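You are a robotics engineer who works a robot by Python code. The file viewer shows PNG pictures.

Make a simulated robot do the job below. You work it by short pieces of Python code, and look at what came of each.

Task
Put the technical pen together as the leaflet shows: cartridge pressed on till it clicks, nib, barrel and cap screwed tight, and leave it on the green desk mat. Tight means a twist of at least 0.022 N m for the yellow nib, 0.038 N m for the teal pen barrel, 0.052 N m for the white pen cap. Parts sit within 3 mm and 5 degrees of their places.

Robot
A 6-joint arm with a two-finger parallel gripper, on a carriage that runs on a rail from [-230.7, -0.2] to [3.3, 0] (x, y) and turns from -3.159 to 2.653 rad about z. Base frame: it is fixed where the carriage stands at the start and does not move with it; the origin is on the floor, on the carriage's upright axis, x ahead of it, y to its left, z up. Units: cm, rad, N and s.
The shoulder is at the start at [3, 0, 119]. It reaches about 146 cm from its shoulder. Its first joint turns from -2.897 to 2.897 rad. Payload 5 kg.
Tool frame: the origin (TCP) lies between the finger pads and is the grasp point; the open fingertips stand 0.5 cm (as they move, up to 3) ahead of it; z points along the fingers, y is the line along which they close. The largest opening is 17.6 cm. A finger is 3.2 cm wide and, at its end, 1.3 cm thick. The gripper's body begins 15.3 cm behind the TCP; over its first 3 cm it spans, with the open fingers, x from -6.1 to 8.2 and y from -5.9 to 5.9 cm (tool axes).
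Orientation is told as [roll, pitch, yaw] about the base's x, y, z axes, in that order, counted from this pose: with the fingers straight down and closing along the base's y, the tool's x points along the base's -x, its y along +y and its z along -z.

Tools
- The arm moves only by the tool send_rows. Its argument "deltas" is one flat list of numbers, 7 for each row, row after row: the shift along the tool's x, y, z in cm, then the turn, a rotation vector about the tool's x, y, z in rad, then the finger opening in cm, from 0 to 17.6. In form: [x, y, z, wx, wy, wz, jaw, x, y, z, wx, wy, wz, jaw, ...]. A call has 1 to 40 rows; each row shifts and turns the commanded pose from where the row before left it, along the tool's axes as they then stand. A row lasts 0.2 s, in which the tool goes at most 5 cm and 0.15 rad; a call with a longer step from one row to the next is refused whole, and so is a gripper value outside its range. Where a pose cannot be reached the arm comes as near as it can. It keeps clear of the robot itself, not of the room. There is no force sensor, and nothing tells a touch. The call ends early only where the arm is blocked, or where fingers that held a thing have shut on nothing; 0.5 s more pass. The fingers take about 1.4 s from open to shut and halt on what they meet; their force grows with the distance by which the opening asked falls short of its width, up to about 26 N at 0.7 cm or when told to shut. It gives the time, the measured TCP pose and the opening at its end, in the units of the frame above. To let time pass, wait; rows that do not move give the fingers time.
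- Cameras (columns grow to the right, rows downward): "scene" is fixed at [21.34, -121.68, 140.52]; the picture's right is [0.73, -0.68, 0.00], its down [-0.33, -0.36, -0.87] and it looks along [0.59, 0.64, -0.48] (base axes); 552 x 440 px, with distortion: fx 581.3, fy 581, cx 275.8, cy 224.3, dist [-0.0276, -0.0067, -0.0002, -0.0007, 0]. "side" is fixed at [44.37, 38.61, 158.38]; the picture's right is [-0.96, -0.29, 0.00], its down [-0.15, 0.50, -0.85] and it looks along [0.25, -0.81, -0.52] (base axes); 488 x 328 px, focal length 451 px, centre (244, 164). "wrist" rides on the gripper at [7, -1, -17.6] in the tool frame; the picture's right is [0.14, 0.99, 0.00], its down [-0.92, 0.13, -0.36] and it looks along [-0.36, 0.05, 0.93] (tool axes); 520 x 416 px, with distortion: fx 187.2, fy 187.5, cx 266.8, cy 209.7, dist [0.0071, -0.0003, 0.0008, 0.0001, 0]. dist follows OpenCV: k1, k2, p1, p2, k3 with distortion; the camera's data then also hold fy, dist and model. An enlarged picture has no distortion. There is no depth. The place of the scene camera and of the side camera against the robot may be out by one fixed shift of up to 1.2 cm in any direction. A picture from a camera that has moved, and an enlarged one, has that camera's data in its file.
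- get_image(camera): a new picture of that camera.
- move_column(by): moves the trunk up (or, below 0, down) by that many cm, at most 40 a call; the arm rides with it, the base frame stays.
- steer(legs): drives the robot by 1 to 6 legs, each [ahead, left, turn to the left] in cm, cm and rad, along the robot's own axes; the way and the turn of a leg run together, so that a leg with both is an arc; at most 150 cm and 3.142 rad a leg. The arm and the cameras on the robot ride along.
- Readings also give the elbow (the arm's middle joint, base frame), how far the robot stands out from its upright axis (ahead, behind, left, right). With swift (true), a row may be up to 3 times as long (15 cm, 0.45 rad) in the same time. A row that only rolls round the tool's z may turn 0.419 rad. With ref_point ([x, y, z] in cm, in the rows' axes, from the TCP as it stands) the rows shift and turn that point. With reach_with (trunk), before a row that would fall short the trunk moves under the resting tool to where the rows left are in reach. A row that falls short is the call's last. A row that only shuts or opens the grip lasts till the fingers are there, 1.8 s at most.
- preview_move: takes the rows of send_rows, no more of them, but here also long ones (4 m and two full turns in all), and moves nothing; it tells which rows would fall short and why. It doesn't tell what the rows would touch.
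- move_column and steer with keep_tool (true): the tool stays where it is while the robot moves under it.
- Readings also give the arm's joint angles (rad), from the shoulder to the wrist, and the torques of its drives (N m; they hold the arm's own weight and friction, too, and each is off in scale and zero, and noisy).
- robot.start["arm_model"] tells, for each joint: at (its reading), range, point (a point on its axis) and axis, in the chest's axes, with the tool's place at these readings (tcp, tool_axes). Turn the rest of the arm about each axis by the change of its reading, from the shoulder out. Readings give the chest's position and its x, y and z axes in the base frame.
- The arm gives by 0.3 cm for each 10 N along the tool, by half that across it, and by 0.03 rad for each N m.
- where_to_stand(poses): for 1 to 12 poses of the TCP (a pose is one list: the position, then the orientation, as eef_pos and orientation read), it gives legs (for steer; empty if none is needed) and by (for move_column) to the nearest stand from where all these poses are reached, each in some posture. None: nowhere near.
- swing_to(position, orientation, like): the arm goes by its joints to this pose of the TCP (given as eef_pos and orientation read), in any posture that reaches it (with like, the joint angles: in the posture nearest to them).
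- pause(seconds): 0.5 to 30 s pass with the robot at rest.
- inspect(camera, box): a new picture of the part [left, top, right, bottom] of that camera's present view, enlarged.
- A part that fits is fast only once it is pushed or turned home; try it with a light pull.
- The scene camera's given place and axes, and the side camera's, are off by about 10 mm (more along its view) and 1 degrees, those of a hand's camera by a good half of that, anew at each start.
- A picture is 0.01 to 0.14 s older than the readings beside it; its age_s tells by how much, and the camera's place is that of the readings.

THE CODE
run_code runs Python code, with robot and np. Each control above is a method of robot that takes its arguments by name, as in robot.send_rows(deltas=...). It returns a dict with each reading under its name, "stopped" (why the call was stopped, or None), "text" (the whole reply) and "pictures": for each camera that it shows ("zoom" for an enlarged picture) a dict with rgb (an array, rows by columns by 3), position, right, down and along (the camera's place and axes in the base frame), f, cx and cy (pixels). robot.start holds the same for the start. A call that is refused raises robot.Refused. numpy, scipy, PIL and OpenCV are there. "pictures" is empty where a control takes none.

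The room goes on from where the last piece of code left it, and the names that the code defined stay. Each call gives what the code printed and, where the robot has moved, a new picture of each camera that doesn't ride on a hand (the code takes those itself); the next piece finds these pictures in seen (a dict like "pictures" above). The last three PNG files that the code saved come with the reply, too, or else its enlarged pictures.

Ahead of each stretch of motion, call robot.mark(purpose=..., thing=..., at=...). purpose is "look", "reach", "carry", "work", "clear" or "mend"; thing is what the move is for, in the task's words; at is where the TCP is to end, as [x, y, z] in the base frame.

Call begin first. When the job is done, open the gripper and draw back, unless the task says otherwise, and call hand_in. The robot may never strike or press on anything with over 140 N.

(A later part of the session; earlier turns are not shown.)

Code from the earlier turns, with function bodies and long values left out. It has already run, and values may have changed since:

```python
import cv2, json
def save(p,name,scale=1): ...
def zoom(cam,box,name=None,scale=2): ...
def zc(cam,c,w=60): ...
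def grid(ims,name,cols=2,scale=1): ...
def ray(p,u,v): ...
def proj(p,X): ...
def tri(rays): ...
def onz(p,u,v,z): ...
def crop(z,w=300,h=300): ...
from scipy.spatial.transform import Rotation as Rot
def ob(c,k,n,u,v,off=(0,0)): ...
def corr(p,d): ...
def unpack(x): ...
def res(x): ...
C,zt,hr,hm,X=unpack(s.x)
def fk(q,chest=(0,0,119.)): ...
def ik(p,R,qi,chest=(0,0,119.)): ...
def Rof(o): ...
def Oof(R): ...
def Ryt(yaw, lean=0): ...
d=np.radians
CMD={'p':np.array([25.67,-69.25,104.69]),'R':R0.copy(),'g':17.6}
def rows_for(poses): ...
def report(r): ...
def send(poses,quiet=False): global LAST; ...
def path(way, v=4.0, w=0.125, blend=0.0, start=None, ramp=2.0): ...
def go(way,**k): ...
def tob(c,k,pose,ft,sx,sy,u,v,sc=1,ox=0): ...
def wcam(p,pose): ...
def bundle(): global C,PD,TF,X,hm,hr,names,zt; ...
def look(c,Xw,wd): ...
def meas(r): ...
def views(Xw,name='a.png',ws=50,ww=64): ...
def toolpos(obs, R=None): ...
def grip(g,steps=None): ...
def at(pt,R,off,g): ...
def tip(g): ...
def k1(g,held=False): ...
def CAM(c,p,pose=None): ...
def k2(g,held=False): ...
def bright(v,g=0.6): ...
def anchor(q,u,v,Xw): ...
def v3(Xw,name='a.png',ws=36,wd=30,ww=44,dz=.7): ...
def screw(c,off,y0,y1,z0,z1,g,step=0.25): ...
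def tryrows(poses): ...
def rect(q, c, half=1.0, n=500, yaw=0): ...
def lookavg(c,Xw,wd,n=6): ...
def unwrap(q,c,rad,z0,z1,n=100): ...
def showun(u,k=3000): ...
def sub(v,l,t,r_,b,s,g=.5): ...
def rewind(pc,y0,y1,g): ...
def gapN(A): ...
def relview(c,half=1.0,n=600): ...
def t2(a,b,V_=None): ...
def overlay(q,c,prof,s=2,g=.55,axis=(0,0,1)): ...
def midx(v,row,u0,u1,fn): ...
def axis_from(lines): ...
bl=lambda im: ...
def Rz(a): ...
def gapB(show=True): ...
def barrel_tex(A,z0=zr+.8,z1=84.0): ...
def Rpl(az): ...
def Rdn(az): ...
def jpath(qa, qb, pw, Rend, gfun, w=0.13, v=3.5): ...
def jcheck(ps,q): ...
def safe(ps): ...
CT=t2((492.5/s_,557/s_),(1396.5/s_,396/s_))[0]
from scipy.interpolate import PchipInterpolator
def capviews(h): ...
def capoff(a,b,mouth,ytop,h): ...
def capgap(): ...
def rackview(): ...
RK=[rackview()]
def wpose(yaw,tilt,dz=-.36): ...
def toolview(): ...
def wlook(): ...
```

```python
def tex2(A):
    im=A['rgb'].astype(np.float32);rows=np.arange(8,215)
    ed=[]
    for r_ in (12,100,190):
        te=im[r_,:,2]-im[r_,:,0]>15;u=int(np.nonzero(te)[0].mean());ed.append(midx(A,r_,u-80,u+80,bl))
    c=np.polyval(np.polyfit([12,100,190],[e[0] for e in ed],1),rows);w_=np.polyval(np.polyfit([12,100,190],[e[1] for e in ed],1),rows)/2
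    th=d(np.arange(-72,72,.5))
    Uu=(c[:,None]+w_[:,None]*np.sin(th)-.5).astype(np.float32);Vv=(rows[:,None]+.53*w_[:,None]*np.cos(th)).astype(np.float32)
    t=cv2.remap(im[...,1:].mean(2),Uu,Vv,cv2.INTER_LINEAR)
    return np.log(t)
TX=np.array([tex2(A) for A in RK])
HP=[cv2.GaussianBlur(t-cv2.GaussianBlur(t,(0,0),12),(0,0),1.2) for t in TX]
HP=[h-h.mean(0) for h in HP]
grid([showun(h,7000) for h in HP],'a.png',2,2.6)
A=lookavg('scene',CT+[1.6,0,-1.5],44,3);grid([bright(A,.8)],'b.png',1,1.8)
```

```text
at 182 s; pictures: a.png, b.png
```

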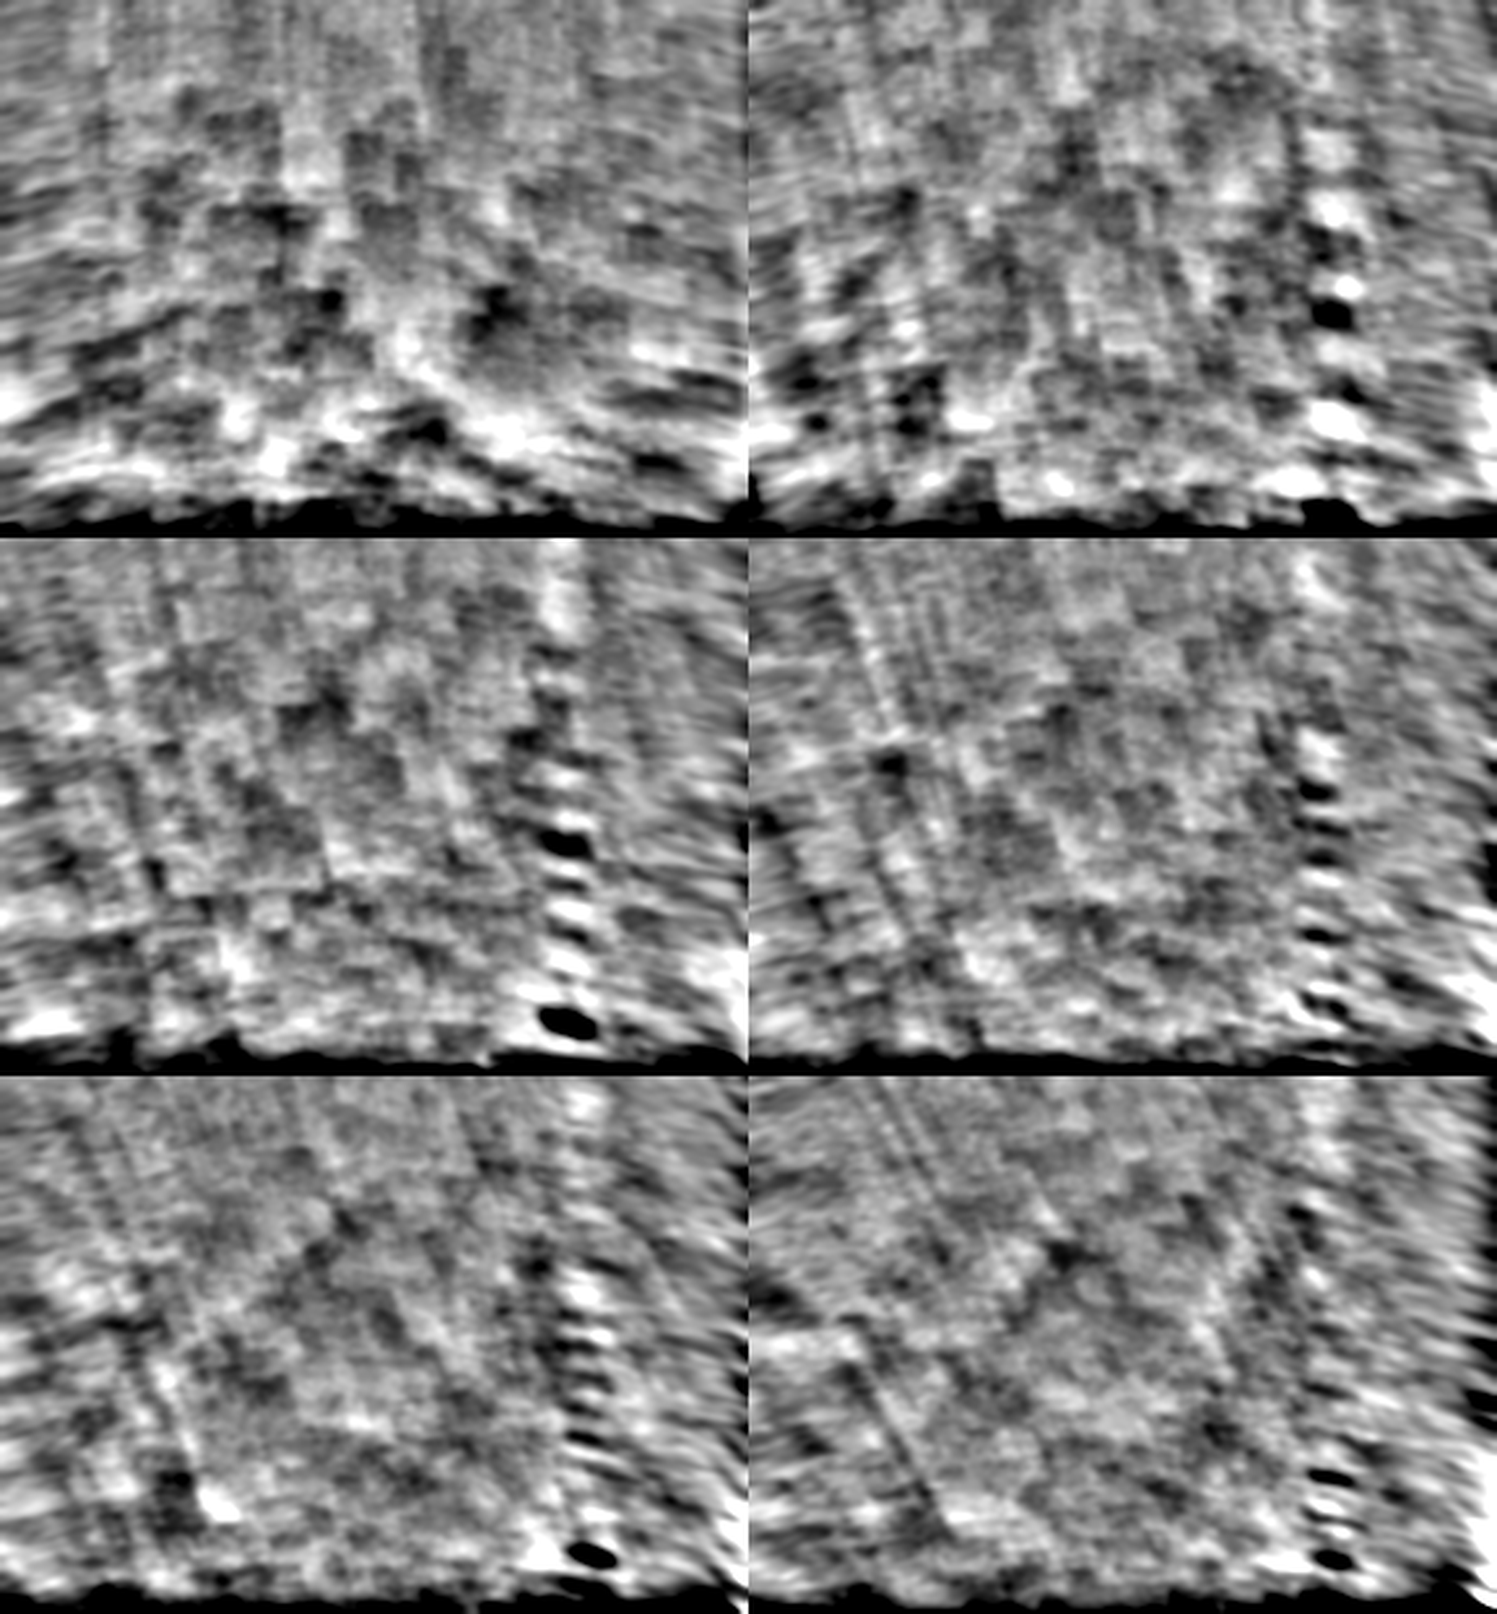

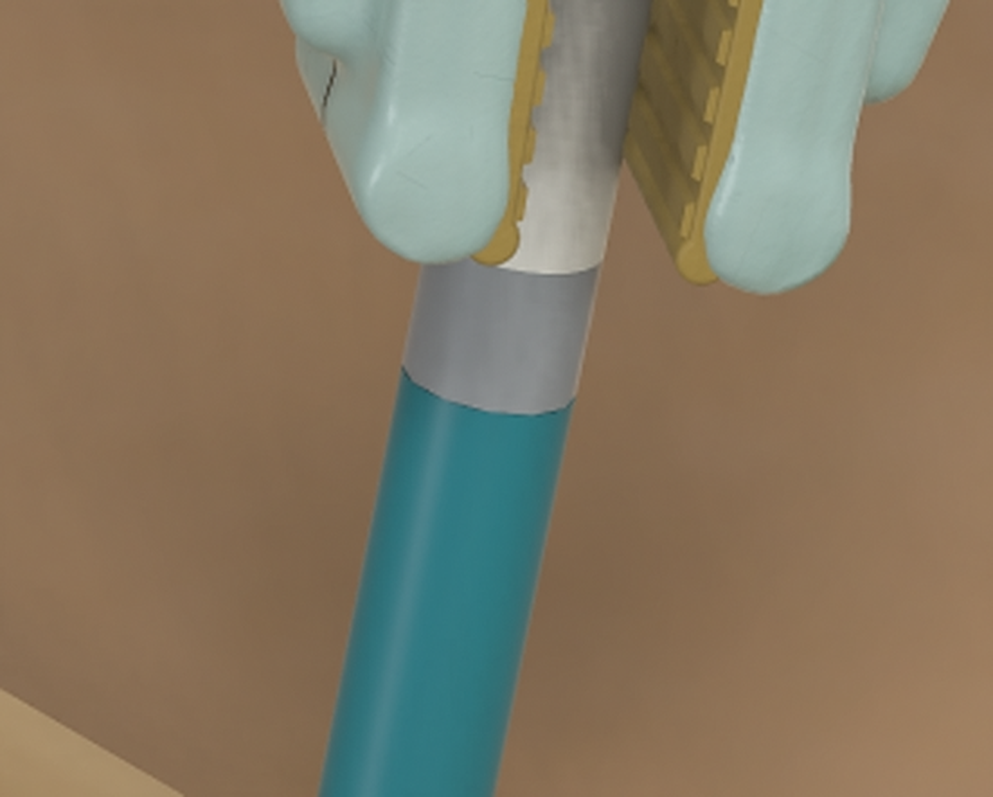

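```python
Sa=lookavg('scene',[82.8,-54,81],40,3);Sb=lookavg('side',[82.8,-54,81],32,3)
def cl(A,rows,hw):
    out=[]
    for r_ in rows:
        im=A['rgb'];te=(im[r_,:,2]-im[r_,:,0]>15)&(im[r_,:,2]>.85*im[r_,:,1]);u=int(np.nonzero(te)[0].mean());out.append((midx(A,r_,u-hw,u+hw,bl)[0],r_+.5))
    return out
la=cl(Sa,(30,260),85);lb=cl(Sb,(60,200),62);print(la,lb)
axf=axis_from([(Sa,*la),(Sb,*lb)])
for z in(78.4,79.6,82.6):print(axf(z))
print(np.degrees(np.arctan((axf(81)-axf(80))[:2])))
hc=np.array([82.395,-53.958,79.6])
def dots(A,pts,s=1.7):
    im=cv2.resize(bright(A,.7).astype(np.uint8),None,fx=s,fy=s,interpolation=cv2.INTER_CUBIC)
    for u,v in proj(A,np.array(pts))*s: cv2.circle(im,(int(u),int(v)),2,(255,0,0),-1)
    return im
pts=[hc+[a*.735,b*.735,0] for a in(-1,1) for b in(-1,1)]
grid([dots(Sa,pts),dots(Sb,pts)],'a.png',2)
```

```text
[(np.float64(311.4498668836028), 30.5), (np.float64(265.49453789111953), 260.5)] [(np.float64(204.04458450046684), 60.5), (np.float64(250.39416225040975), 200.5)]
[ 82.208 -53.862  78.4  ]
[ 82.509 -53.88   79.6  ]
[ 83.261 -53.925  82.6  ]
[14.073 -0.855]
at 182 s; pictures: a.png
```

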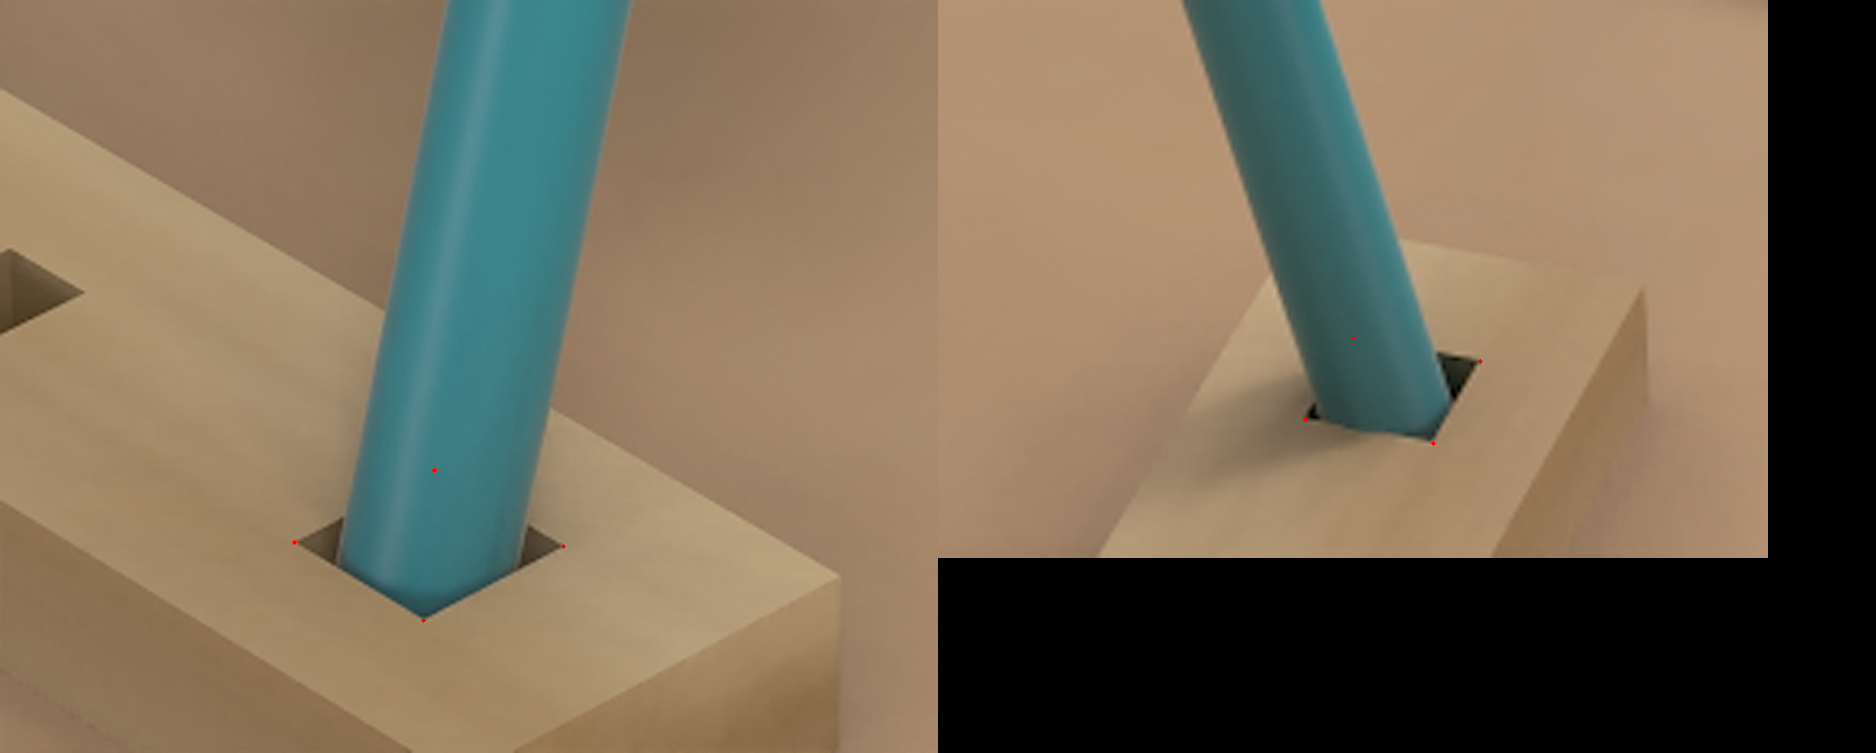

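```python
print([X[k] for k in('m1','m2','m3','m4')])
zm=zt+hm
qn=np.array(LAST['joint angles'])
Rup=Ryt(d(-124),0);pup=wpose(-124,0,2.6)[0]
qa,e=ik(pup,Rup,qn)
for az in(10,0,-10,-20):
    RM=Ryt(d(az),d(89.2));pM=np.array([82.7,-76.2,zm+.7+.09])-RM@[1.05,0,5.58]
    print(az,pM,ik(pM,RM,[1.05,1.4,0,1.7,2.0,1.7,2.9]),ik(pM+[-4,0,7],RM,[1.05,1.4,0,1.7,2.0,1.7,2.9])[0])
print(qa)
```

```text
[array([ 73.935, -63.955,  78.227]), array([ 90.91 , -63.96 ,  78.225]), array([ 90.904, -87.962,  78.227]), array([ 73.932, -87.959,  78.23 ])]
10 [ 77.22  -77.166  80.145] (array([1.108, 1.502, 0.   , 1.111, 1.815, 1.414, 3.653]), np.float64(9.43491793157727e-14)) [1.147 1.381 0.    1.264 1.784 1.44  3.626]
0 [ 77.135 -76.2    80.145] (array([1.079, 1.444, 0.   , 1.322, 2.029, 1.383, 3.477]), np.float64(8.616891177943259e-14)) [1.12  1.329 0.    1.46  1.992 1.406 3.463]
-10 [ 77.22  -75.234  80.145] (array([1.033, 1.408, 0.   , 1.482, 2.265, 1.394, 3.333]), np.float64(4.357299769262168e-14)) [1.076 1.295 0.    1.615 2.224 1.414 3.325]
-20 [ 77.471 -74.297  80.145] (array([0.969, 1.387, 0.   , 1.601, 2.515, 1.432, 3.231]), np.float64(3.567641136383572e-14)) [1.014 1.275 0.    1.735 2.471 1.453 3.223]
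[ 0.608  0.973  0.     1.262 -0.     0.906  1.556]
at 182 s; pictures: none, as the robot has not moved
```

```python
RM=Ryt(d(3),d(89.2));pM=np.array([82.7,-76.0,zm+.7+.09])-RM@[1.05,0,5.58]
qb,e=ik(pM+[0,0,1.6],RM,[1.08,1.44,0,1.3,2.0,1.39,-2.75]);print(qb)
f=np.linspace(0,1,121)[1:];Rs=[fk(qa+(qb-qa)*s)[1] for s in f]
Rs=[Rot.from_matrix(R).as_matrix() for R in Rs];Rs[-1]=RM
Pp=PchipInterpolator([0,.3,.8,1],np.array([pup,[80.5,-61,93.6],[77.4,-74,86.6],pM+[0,0,1.6]]))(f)
way=[wpose(-124,8,-.1),wpose(-124,3,.15),wpose(-124,.5,.5),wpose(-124,0,1.6)]+[(p_,R_,0) for p_,R_ in zip(Pp,Rs)]
ps=path(way,v=1.5,w=.135,ramp=2.5);J=jcheck(ps,qn)
print(len(ps),tryrows(ps))
for (p_,R_,g_),j in zip(ps,J): print(j[[0,4,5,6]],'foot',p_+R_@[1.05,0,12.03],'cam',p_+R_@[10,-1,-18],'wrist',p_+R_@[0,0,-33.3])
```

```text
[ 1.088  1.434  0.     1.292  1.963  1.388 -2.759]
32 every row is in reach
[ 0.558 -0.115  1.216  1.655] foot [ 82.3   -53.99   78.021] cam [ 92.456 -46.011 106.588] wrist [ 90.882 -54.86  122.535]
[ 0.574 -0.081  1.095  1.631] foot [ 82.341 -53.99   78.33 ] cam [ 90.471 -46.011 107.539] wrist [ 87.783 -54.86  123.336]
[ 0.603 -0.014  0.912  1.57 ] foot [ 82.408 -53.99   78.819] cam [ 87.178 -46.011 108.76 ] wrist [ 82.72  -54.86  124.152]
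[0.609 0.004 0.9   1.548] foot [ 82.411 -53.981  80.245] cam [ 86.542 -46.083 110.303] wrist [ 81.819 -55.007 125.572]
[0.628 0.051 0.955 1.435] foot [ 82.298 -53.862  81.21 ] cam [ 85.783 -47.096 111.623] wrist [ 81.602 -57.002 126.437]
[0.658 0.126 1.03  1.257] foot [ 82.166 -53.708  81.535] cam [ 84.371 -48.916 112.439] wrist [ 81.051 -60.305 126.381]
[0.689 0.196 1.099 1.087] foot [ 82.103 -53.62   81.882] cam [ 82.779 -50.895 113.107] wrist [ 80.264 -63.559 126.083]
[0.719 0.264 1.164 0.923] foot [ 82.107 -53.611  82.251] cam [ 81.019 -53.004 113.577] wrist [ 79.246 -66.728 125.56 ]
[0.749 0.331 1.223 0.765] foot [ 82.177 -53.691  82.641] cam [ 79.111 -55.205 113.806] wrist [ 78.01  -69.778 124.829]
[0.779 0.397 1.275 0.612] foot [ 82.308 -53.868  83.053] cam [ 77.082 -57.452 113.757] wrist [ 76.571 -72.675 123.91 ]
[0.809 0.463 1.32  0.462] foot [ 82.496 -54.149  83.486] cam [ 74.964 -59.693 113.409] wrist [ 74.949 -75.39  122.827]
[0.838 0.529 1.357 0.315] foot [ 82.734 -54.545  83.924] cam [ 72.797 -61.885 112.739] wrist [ 73.165 -77.904 121.59 ]
[0.866 0.595 1.387 0.168] foot [ 82.993 -55.117  84.259] cam [ 70.604 -64.037 111.642] wrist [ 71.22  -80.253 120.112]
[0.895 0.662 1.409 0.021] foot [ 83.271 -55.857  84.473] cam [ 68.436 -66.1   110.123] wrist [ 69.145 -82.41  118.404]
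[ 0.922  0.729  1.425 -0.126] foot [ 83.57  -56.739  84.583] cam [ 66.352 -68.023 108.229] wrist [ 66.979 -84.34  116.503]
[ 0.948  0.797  1.434 -0.275] foot [ 83.892 -57.742  84.601] cam [ 64.407 -69.768 106.016] wrist [ 64.761 -86.013 114.445]
[ 0.973  0.865  1.438 -0.425] foot [ 84.238 -58.842  84.542] cam [ 62.647 -71.311 103.548] wrist [ 62.527 -87.408 112.265]
[ 0.996  0.934  1.436 -0.578] foot [ 84.608 -60.019  84.419] cam [ 61.109 -72.642 100.893] wrist [ 60.311 -88.502 109.998]
[ 1.018  1.004  1.43  -0.735] foot [ 84.999 -61.251  84.248] cam [ 59.822 -73.766  98.12 ] wrist [ 58.149 -89.291 107.674]
[ 1.037  1.075  1.42  -0.894] foot [ 85.41  -62.521  84.041] cam [ 58.8   -74.692  95.297] wrist [ 56.069 -89.76  105.325]
[ 1.054  1.147  1.409 -1.057] foot [ 85.837 -63.808  83.812] cam [ 58.046 -75.442  92.484] wrist [ 54.102 -89.916 102.974]
[ 1.069  1.222  1.396 -1.224] foot [ 86.278 -65.097  83.571] cam [ 57.551 -76.033  89.741] wrist [ 52.273 -89.751 100.652]
[ 1.081  1.298  1.384 -1.395] foot [ 86.725 -66.369  83.331] cam [ 57.295 -76.49   87.114] wrist [ 50.603 -89.278  98.374]
[ 1.09   1.377  1.372 -1.568] foot [ 87.175 -67.609  83.102] cam [ 57.251 -76.833  84.645] wrist [ 49.113 -88.503  96.163]
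[ 1.097  1.459  1.362 -1.745] foot [ 87.622 -68.804  82.886] cam [ 57.386 -77.076  82.364] wrist [ 47.816 -87.438  94.032]
[ 1.101  1.544  1.356 -1.924] foot [ 88.028 -69.998  82.609] cam [ 57.631 -77.289  80.21 ] wrist [ 46.696 -86.155  91.911]
[ 1.103  1.629  1.354 -2.103] foot [ 88.378 -71.204  82.253] cam [ 57.937 -77.503  78.178] wrist [ 45.751 -84.698  89.789]
[ 1.103  1.717  1.357 -2.281] foot [ 88.668 -72.414  81.838] cam [ 58.27  -77.718  76.292] wrist [ 44.99  -83.086  87.69 ]
[ 1.1    1.806  1.364 -2.458] foot [ 88.895 -73.616  81.38 ] cam [ 58.598 -77.928  74.571] wrist [ 44.419 -81.34   85.635]
[ 1.094  1.891  1.376 -2.623] foot [ 89.053 -74.74   80.921] cam [ 58.88  -78.111  73.1  ] wrist [ 44.058 -79.577  83.741]
[ 1.09   1.945  1.385 -2.725] foot [ 89.123 -75.436  80.625] cam [ 59.035 -78.209  72.261] wrist [ 43.921 -78.421  82.587]
[ 1.088  1.963  1.388 -2.759] foot [ 89.141 -75.662  80.527] cam [ 59.082 -78.239  71.997] wrist [ 43.892 -78.034  82.21 ]
at 182 s; pictures: scene, side
```

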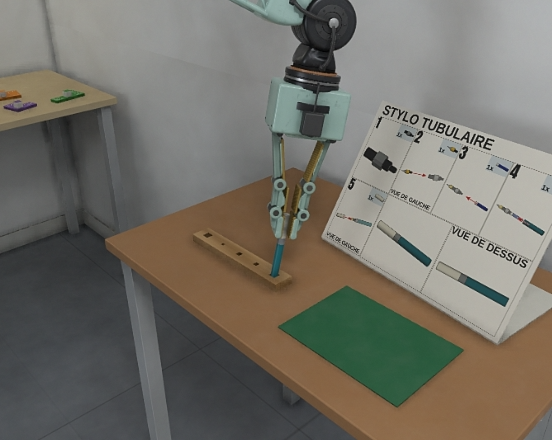

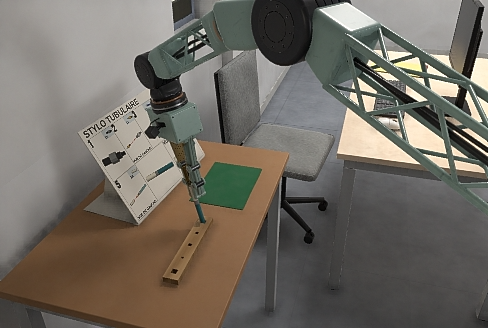

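```python
first=[wpose(-124,12,-.25),wpose(-124,9.5,-.05),wpose(-124,6.5,.05),wpose(-124,3.5,.15),wpose(-124,1.2,.35),wpose(-124,.2,.9),wpose(-124,0,1.8),wpose(-124,0,2.6)]
ps=first+path([(p_,R_,0) for p_,R_ in zip(Pp,Rs)],v=1.5,w=.135,ramp=2,start=first[-1])
robot.mark(purpose='carry',thing='technical pen, to the green desk mat',at=list(pM))
r=safe(ps)
V=[look('scene',[81.5,-76,80.8],110),look('side',[81.5,-76,80.8],72),look('wrist',[82,-76,80.6],110)];grid(V,'a.png',3,1.18)
```

```text
t 190.1 stopped None cmd [ 77.143 -76.291  81.745] meas-cmd [ 0.047  0.131 -0.195] rot [ 0.005 -0.002 -0.001] grip 1.31
  q [1.087, 1.436, 0.0, 1.293, 1.967, 1.393, -2.758] tau [-3.46, -79.19, -1.32, -14.37, 1.68, 3.08, -0.02] chest [-0.04, -0.06, 118.98] fk-cmd [ 0.026  0.14  -0.104]
at 190 s; pictures: scene, side, a.png
```

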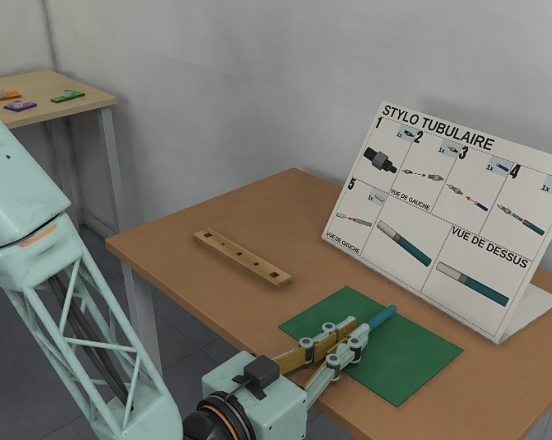

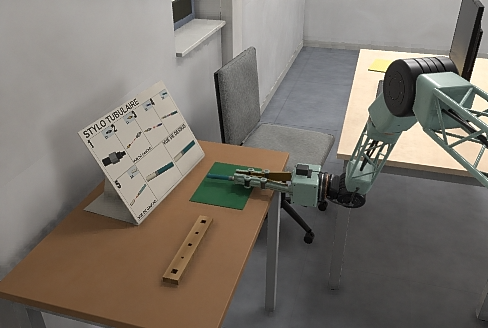

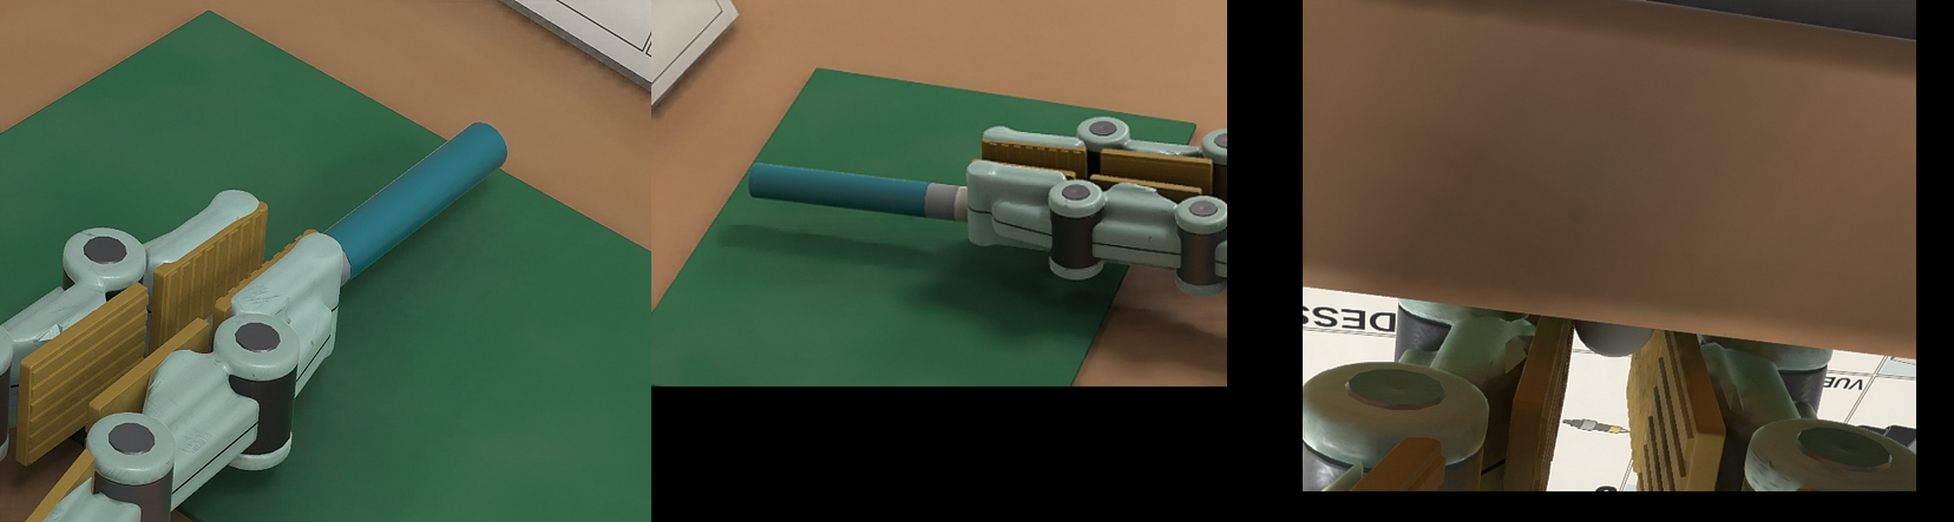

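```python
s_=1.18;g=1.36
p,R=toolpos([(V[0],257/s_,337/s_,k1(g,1)*[-1,-1,1]),(V[0],105/s_,250/s_,k1(g,1)*[-1,1,1]),(V[1],1076/s_-552,192/s_,k1(g,1)*[-1,1,1]),(V[1],1103/s_-552,128/s_,k1(g,1)*[-1,-1,1])])
ft=t2((492/s_,141/s_),(754/s_,180/s_));print(ft,ft[0][2]-zm-.7,'in tool',R.T@(ft[0]-p))
print('knuckle clearance',(p+R@[1.75,0,-.7])[2]-zm,'tip',(p+R@[1.62,0,2.8])[2]-zm)
```

```text
tool-cmd [-0.031  0.137 -0.192] err [0.016 0.014 0.011 0.022]
(array([ 89.232, -75.633,  80.391]), 0.074) 1.46349244314749 in tool [ 1.033 -0.107 12.143]
knuckle clearance 1.5831089051738445 tip 1.6761000634981826
at 190 s; pictures: none, as the robot has not moved
```

```python
p1=CMD['p']-[0,0,1.45]
r=safe(path([(p1,RM,0)],v=.6)+[(p1,RM,1.2),(p1,RM,1.6),(p1,RM,2.1),(p1,RM,2.8)])
V=[look('scene',[81.5,-76,79.5],110),look('side',[81.5,-76,79.5],72)];grid(V,'a.png',2,1.4)
```

```text
t 192.3 stopped None cmd [ 77.143 -76.291  80.295] meas-cmd [-0.003  0.021 -0.225] rot [ 0.006 -0.002  0.001] grip 2.84
  q [1.087, 1.459, 0.0, 1.269, 1.963, 1.393, -2.756] tau [-3.95, -78.57, -2.53, -12.89, 1.78, 2.91, 0.11] chest [-0.04, -0.07, 118.97] fk-cmd [ 0.076  0.153 -0.171]
at 192 s; pictures: scene, side, a.png
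```

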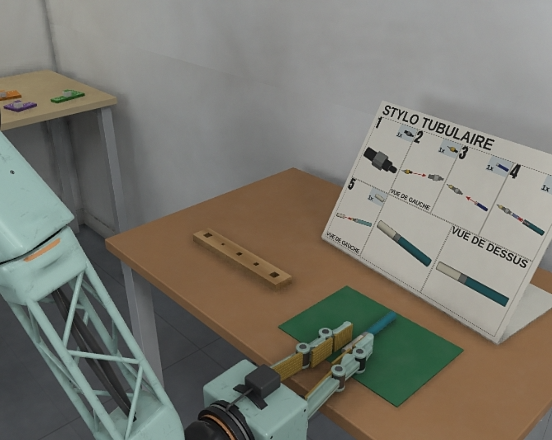

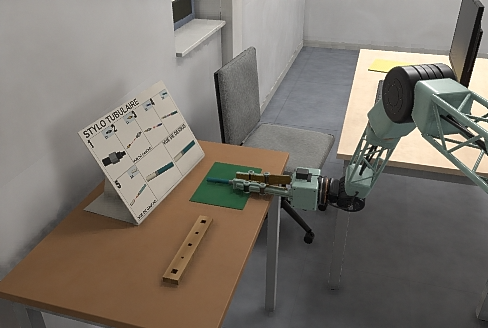

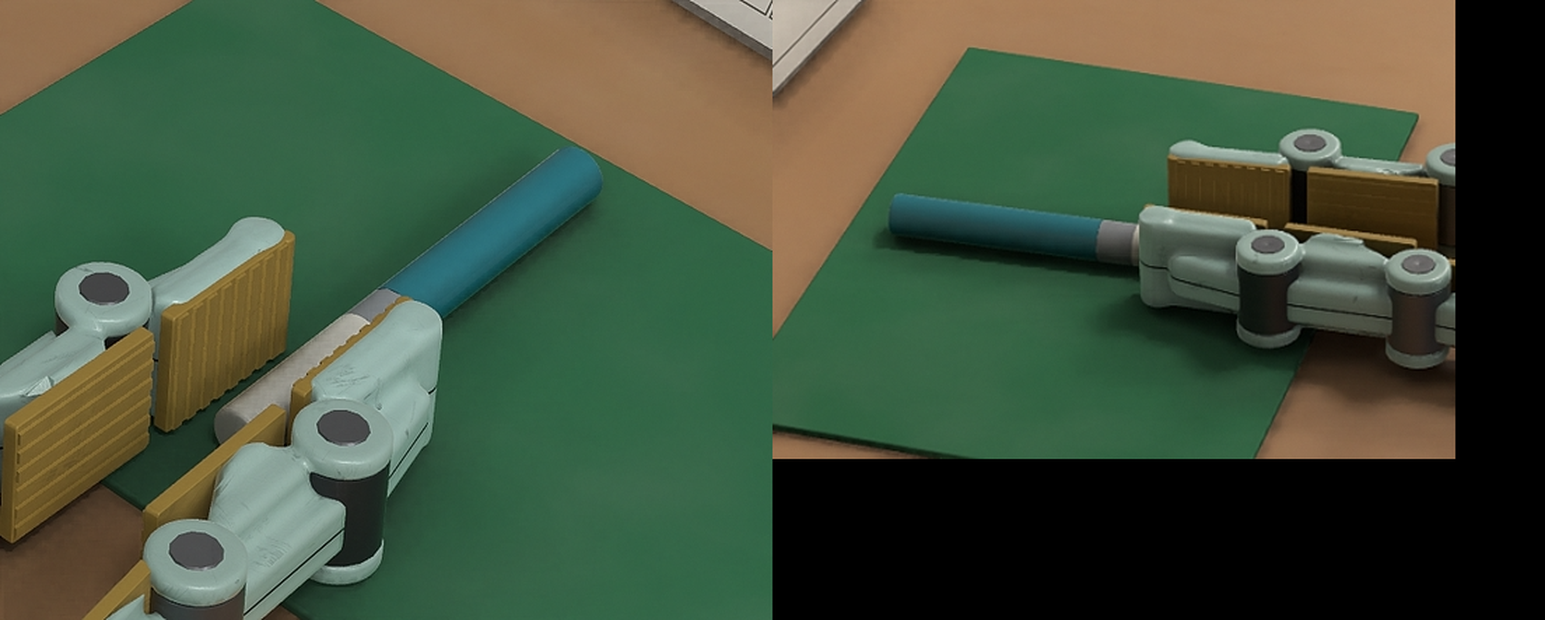

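```python
pe=p1+[-9,0,15]
robot.mark(purpose='clear',thing='technical pen',at=list(pe))
r=safe(path([(p1+[-.6,0,2.5],RM,4),(pe,Ryt(d(3),d(80)),10)],v=3,blend=.6))
V=[lookavg('scene',[82.6,-76,78.9],90,2),lookavg('side',[82.6,-76,78.9],56,2)];grid([bright(v,.8) for v in V],'a.png',2,1.75)
```

```text
t 194.5 stopped None cmd [ 68.143 -76.291  95.295] meas-cmd [ 0.047  0.181 -0.305] rot [ 0.004 -0.002 -0.004] grip 9.99
  q [1.176, 1.143, 0.0, 1.576, 1.815, 1.274, -2.721] tau [-1.95, -74.0, -0.99, -14.36, 1.96, 2.66, 0.16] chest [-0.04, -0.08, 118.97] fk-cmd [ 0.069  0.125 -0.248]
at 194 s; pictures: scene, side, a.png
```

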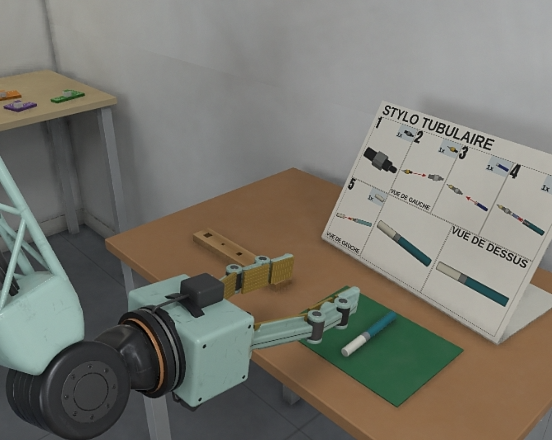

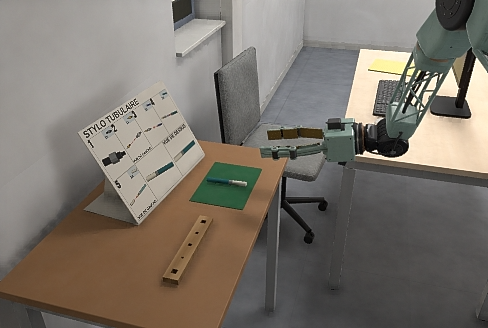

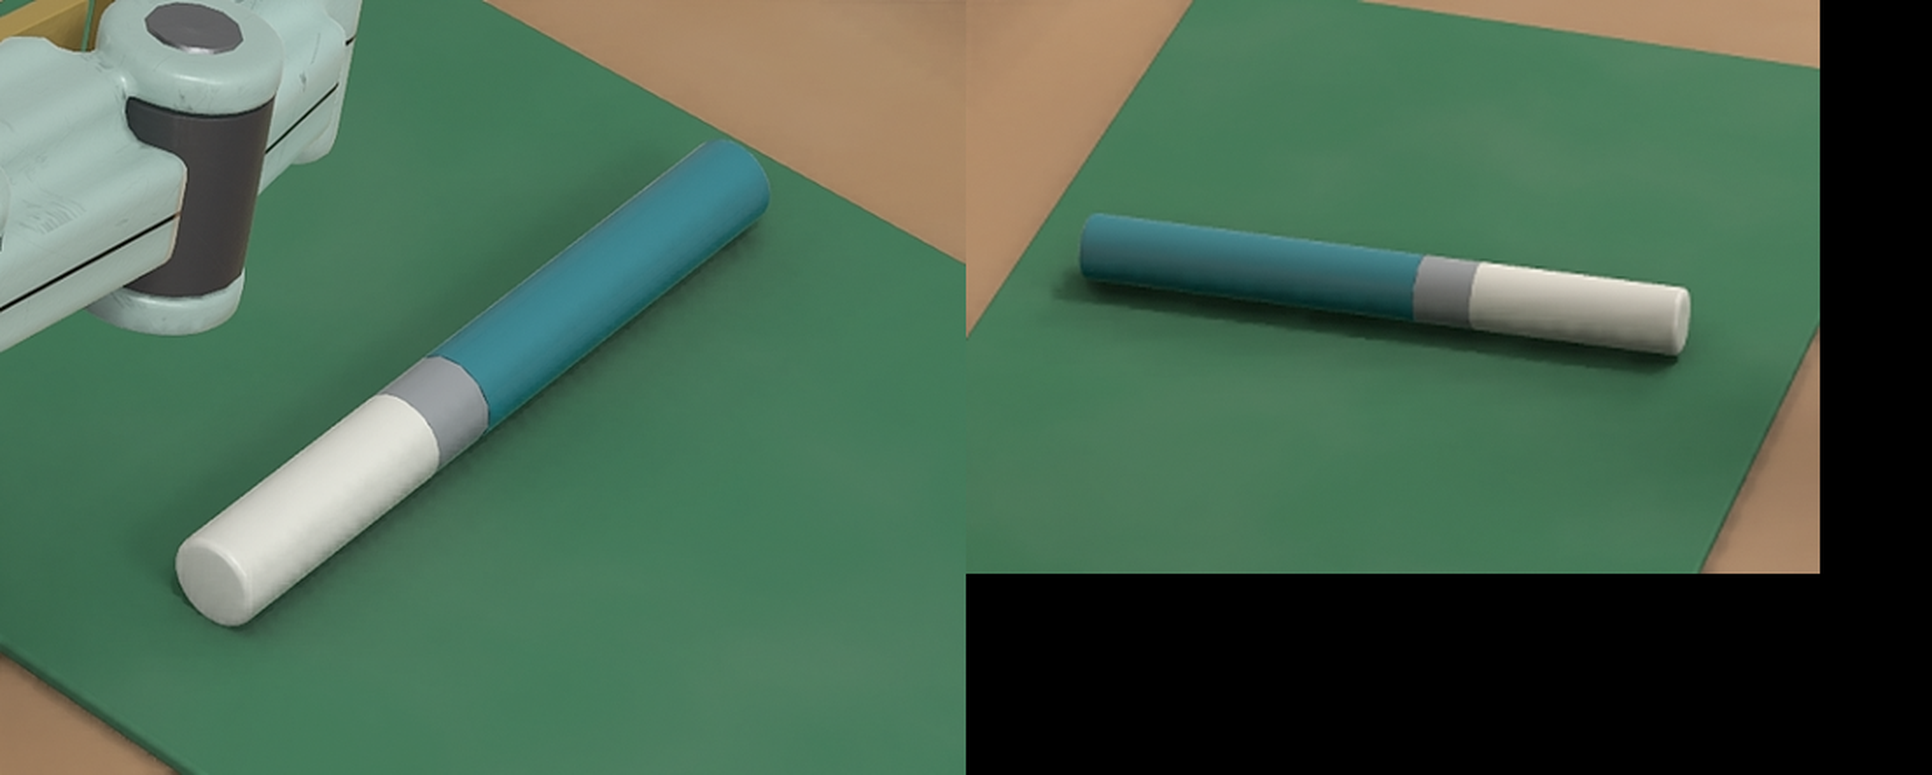

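Request:
hand_in()

```text
Handed in.
```

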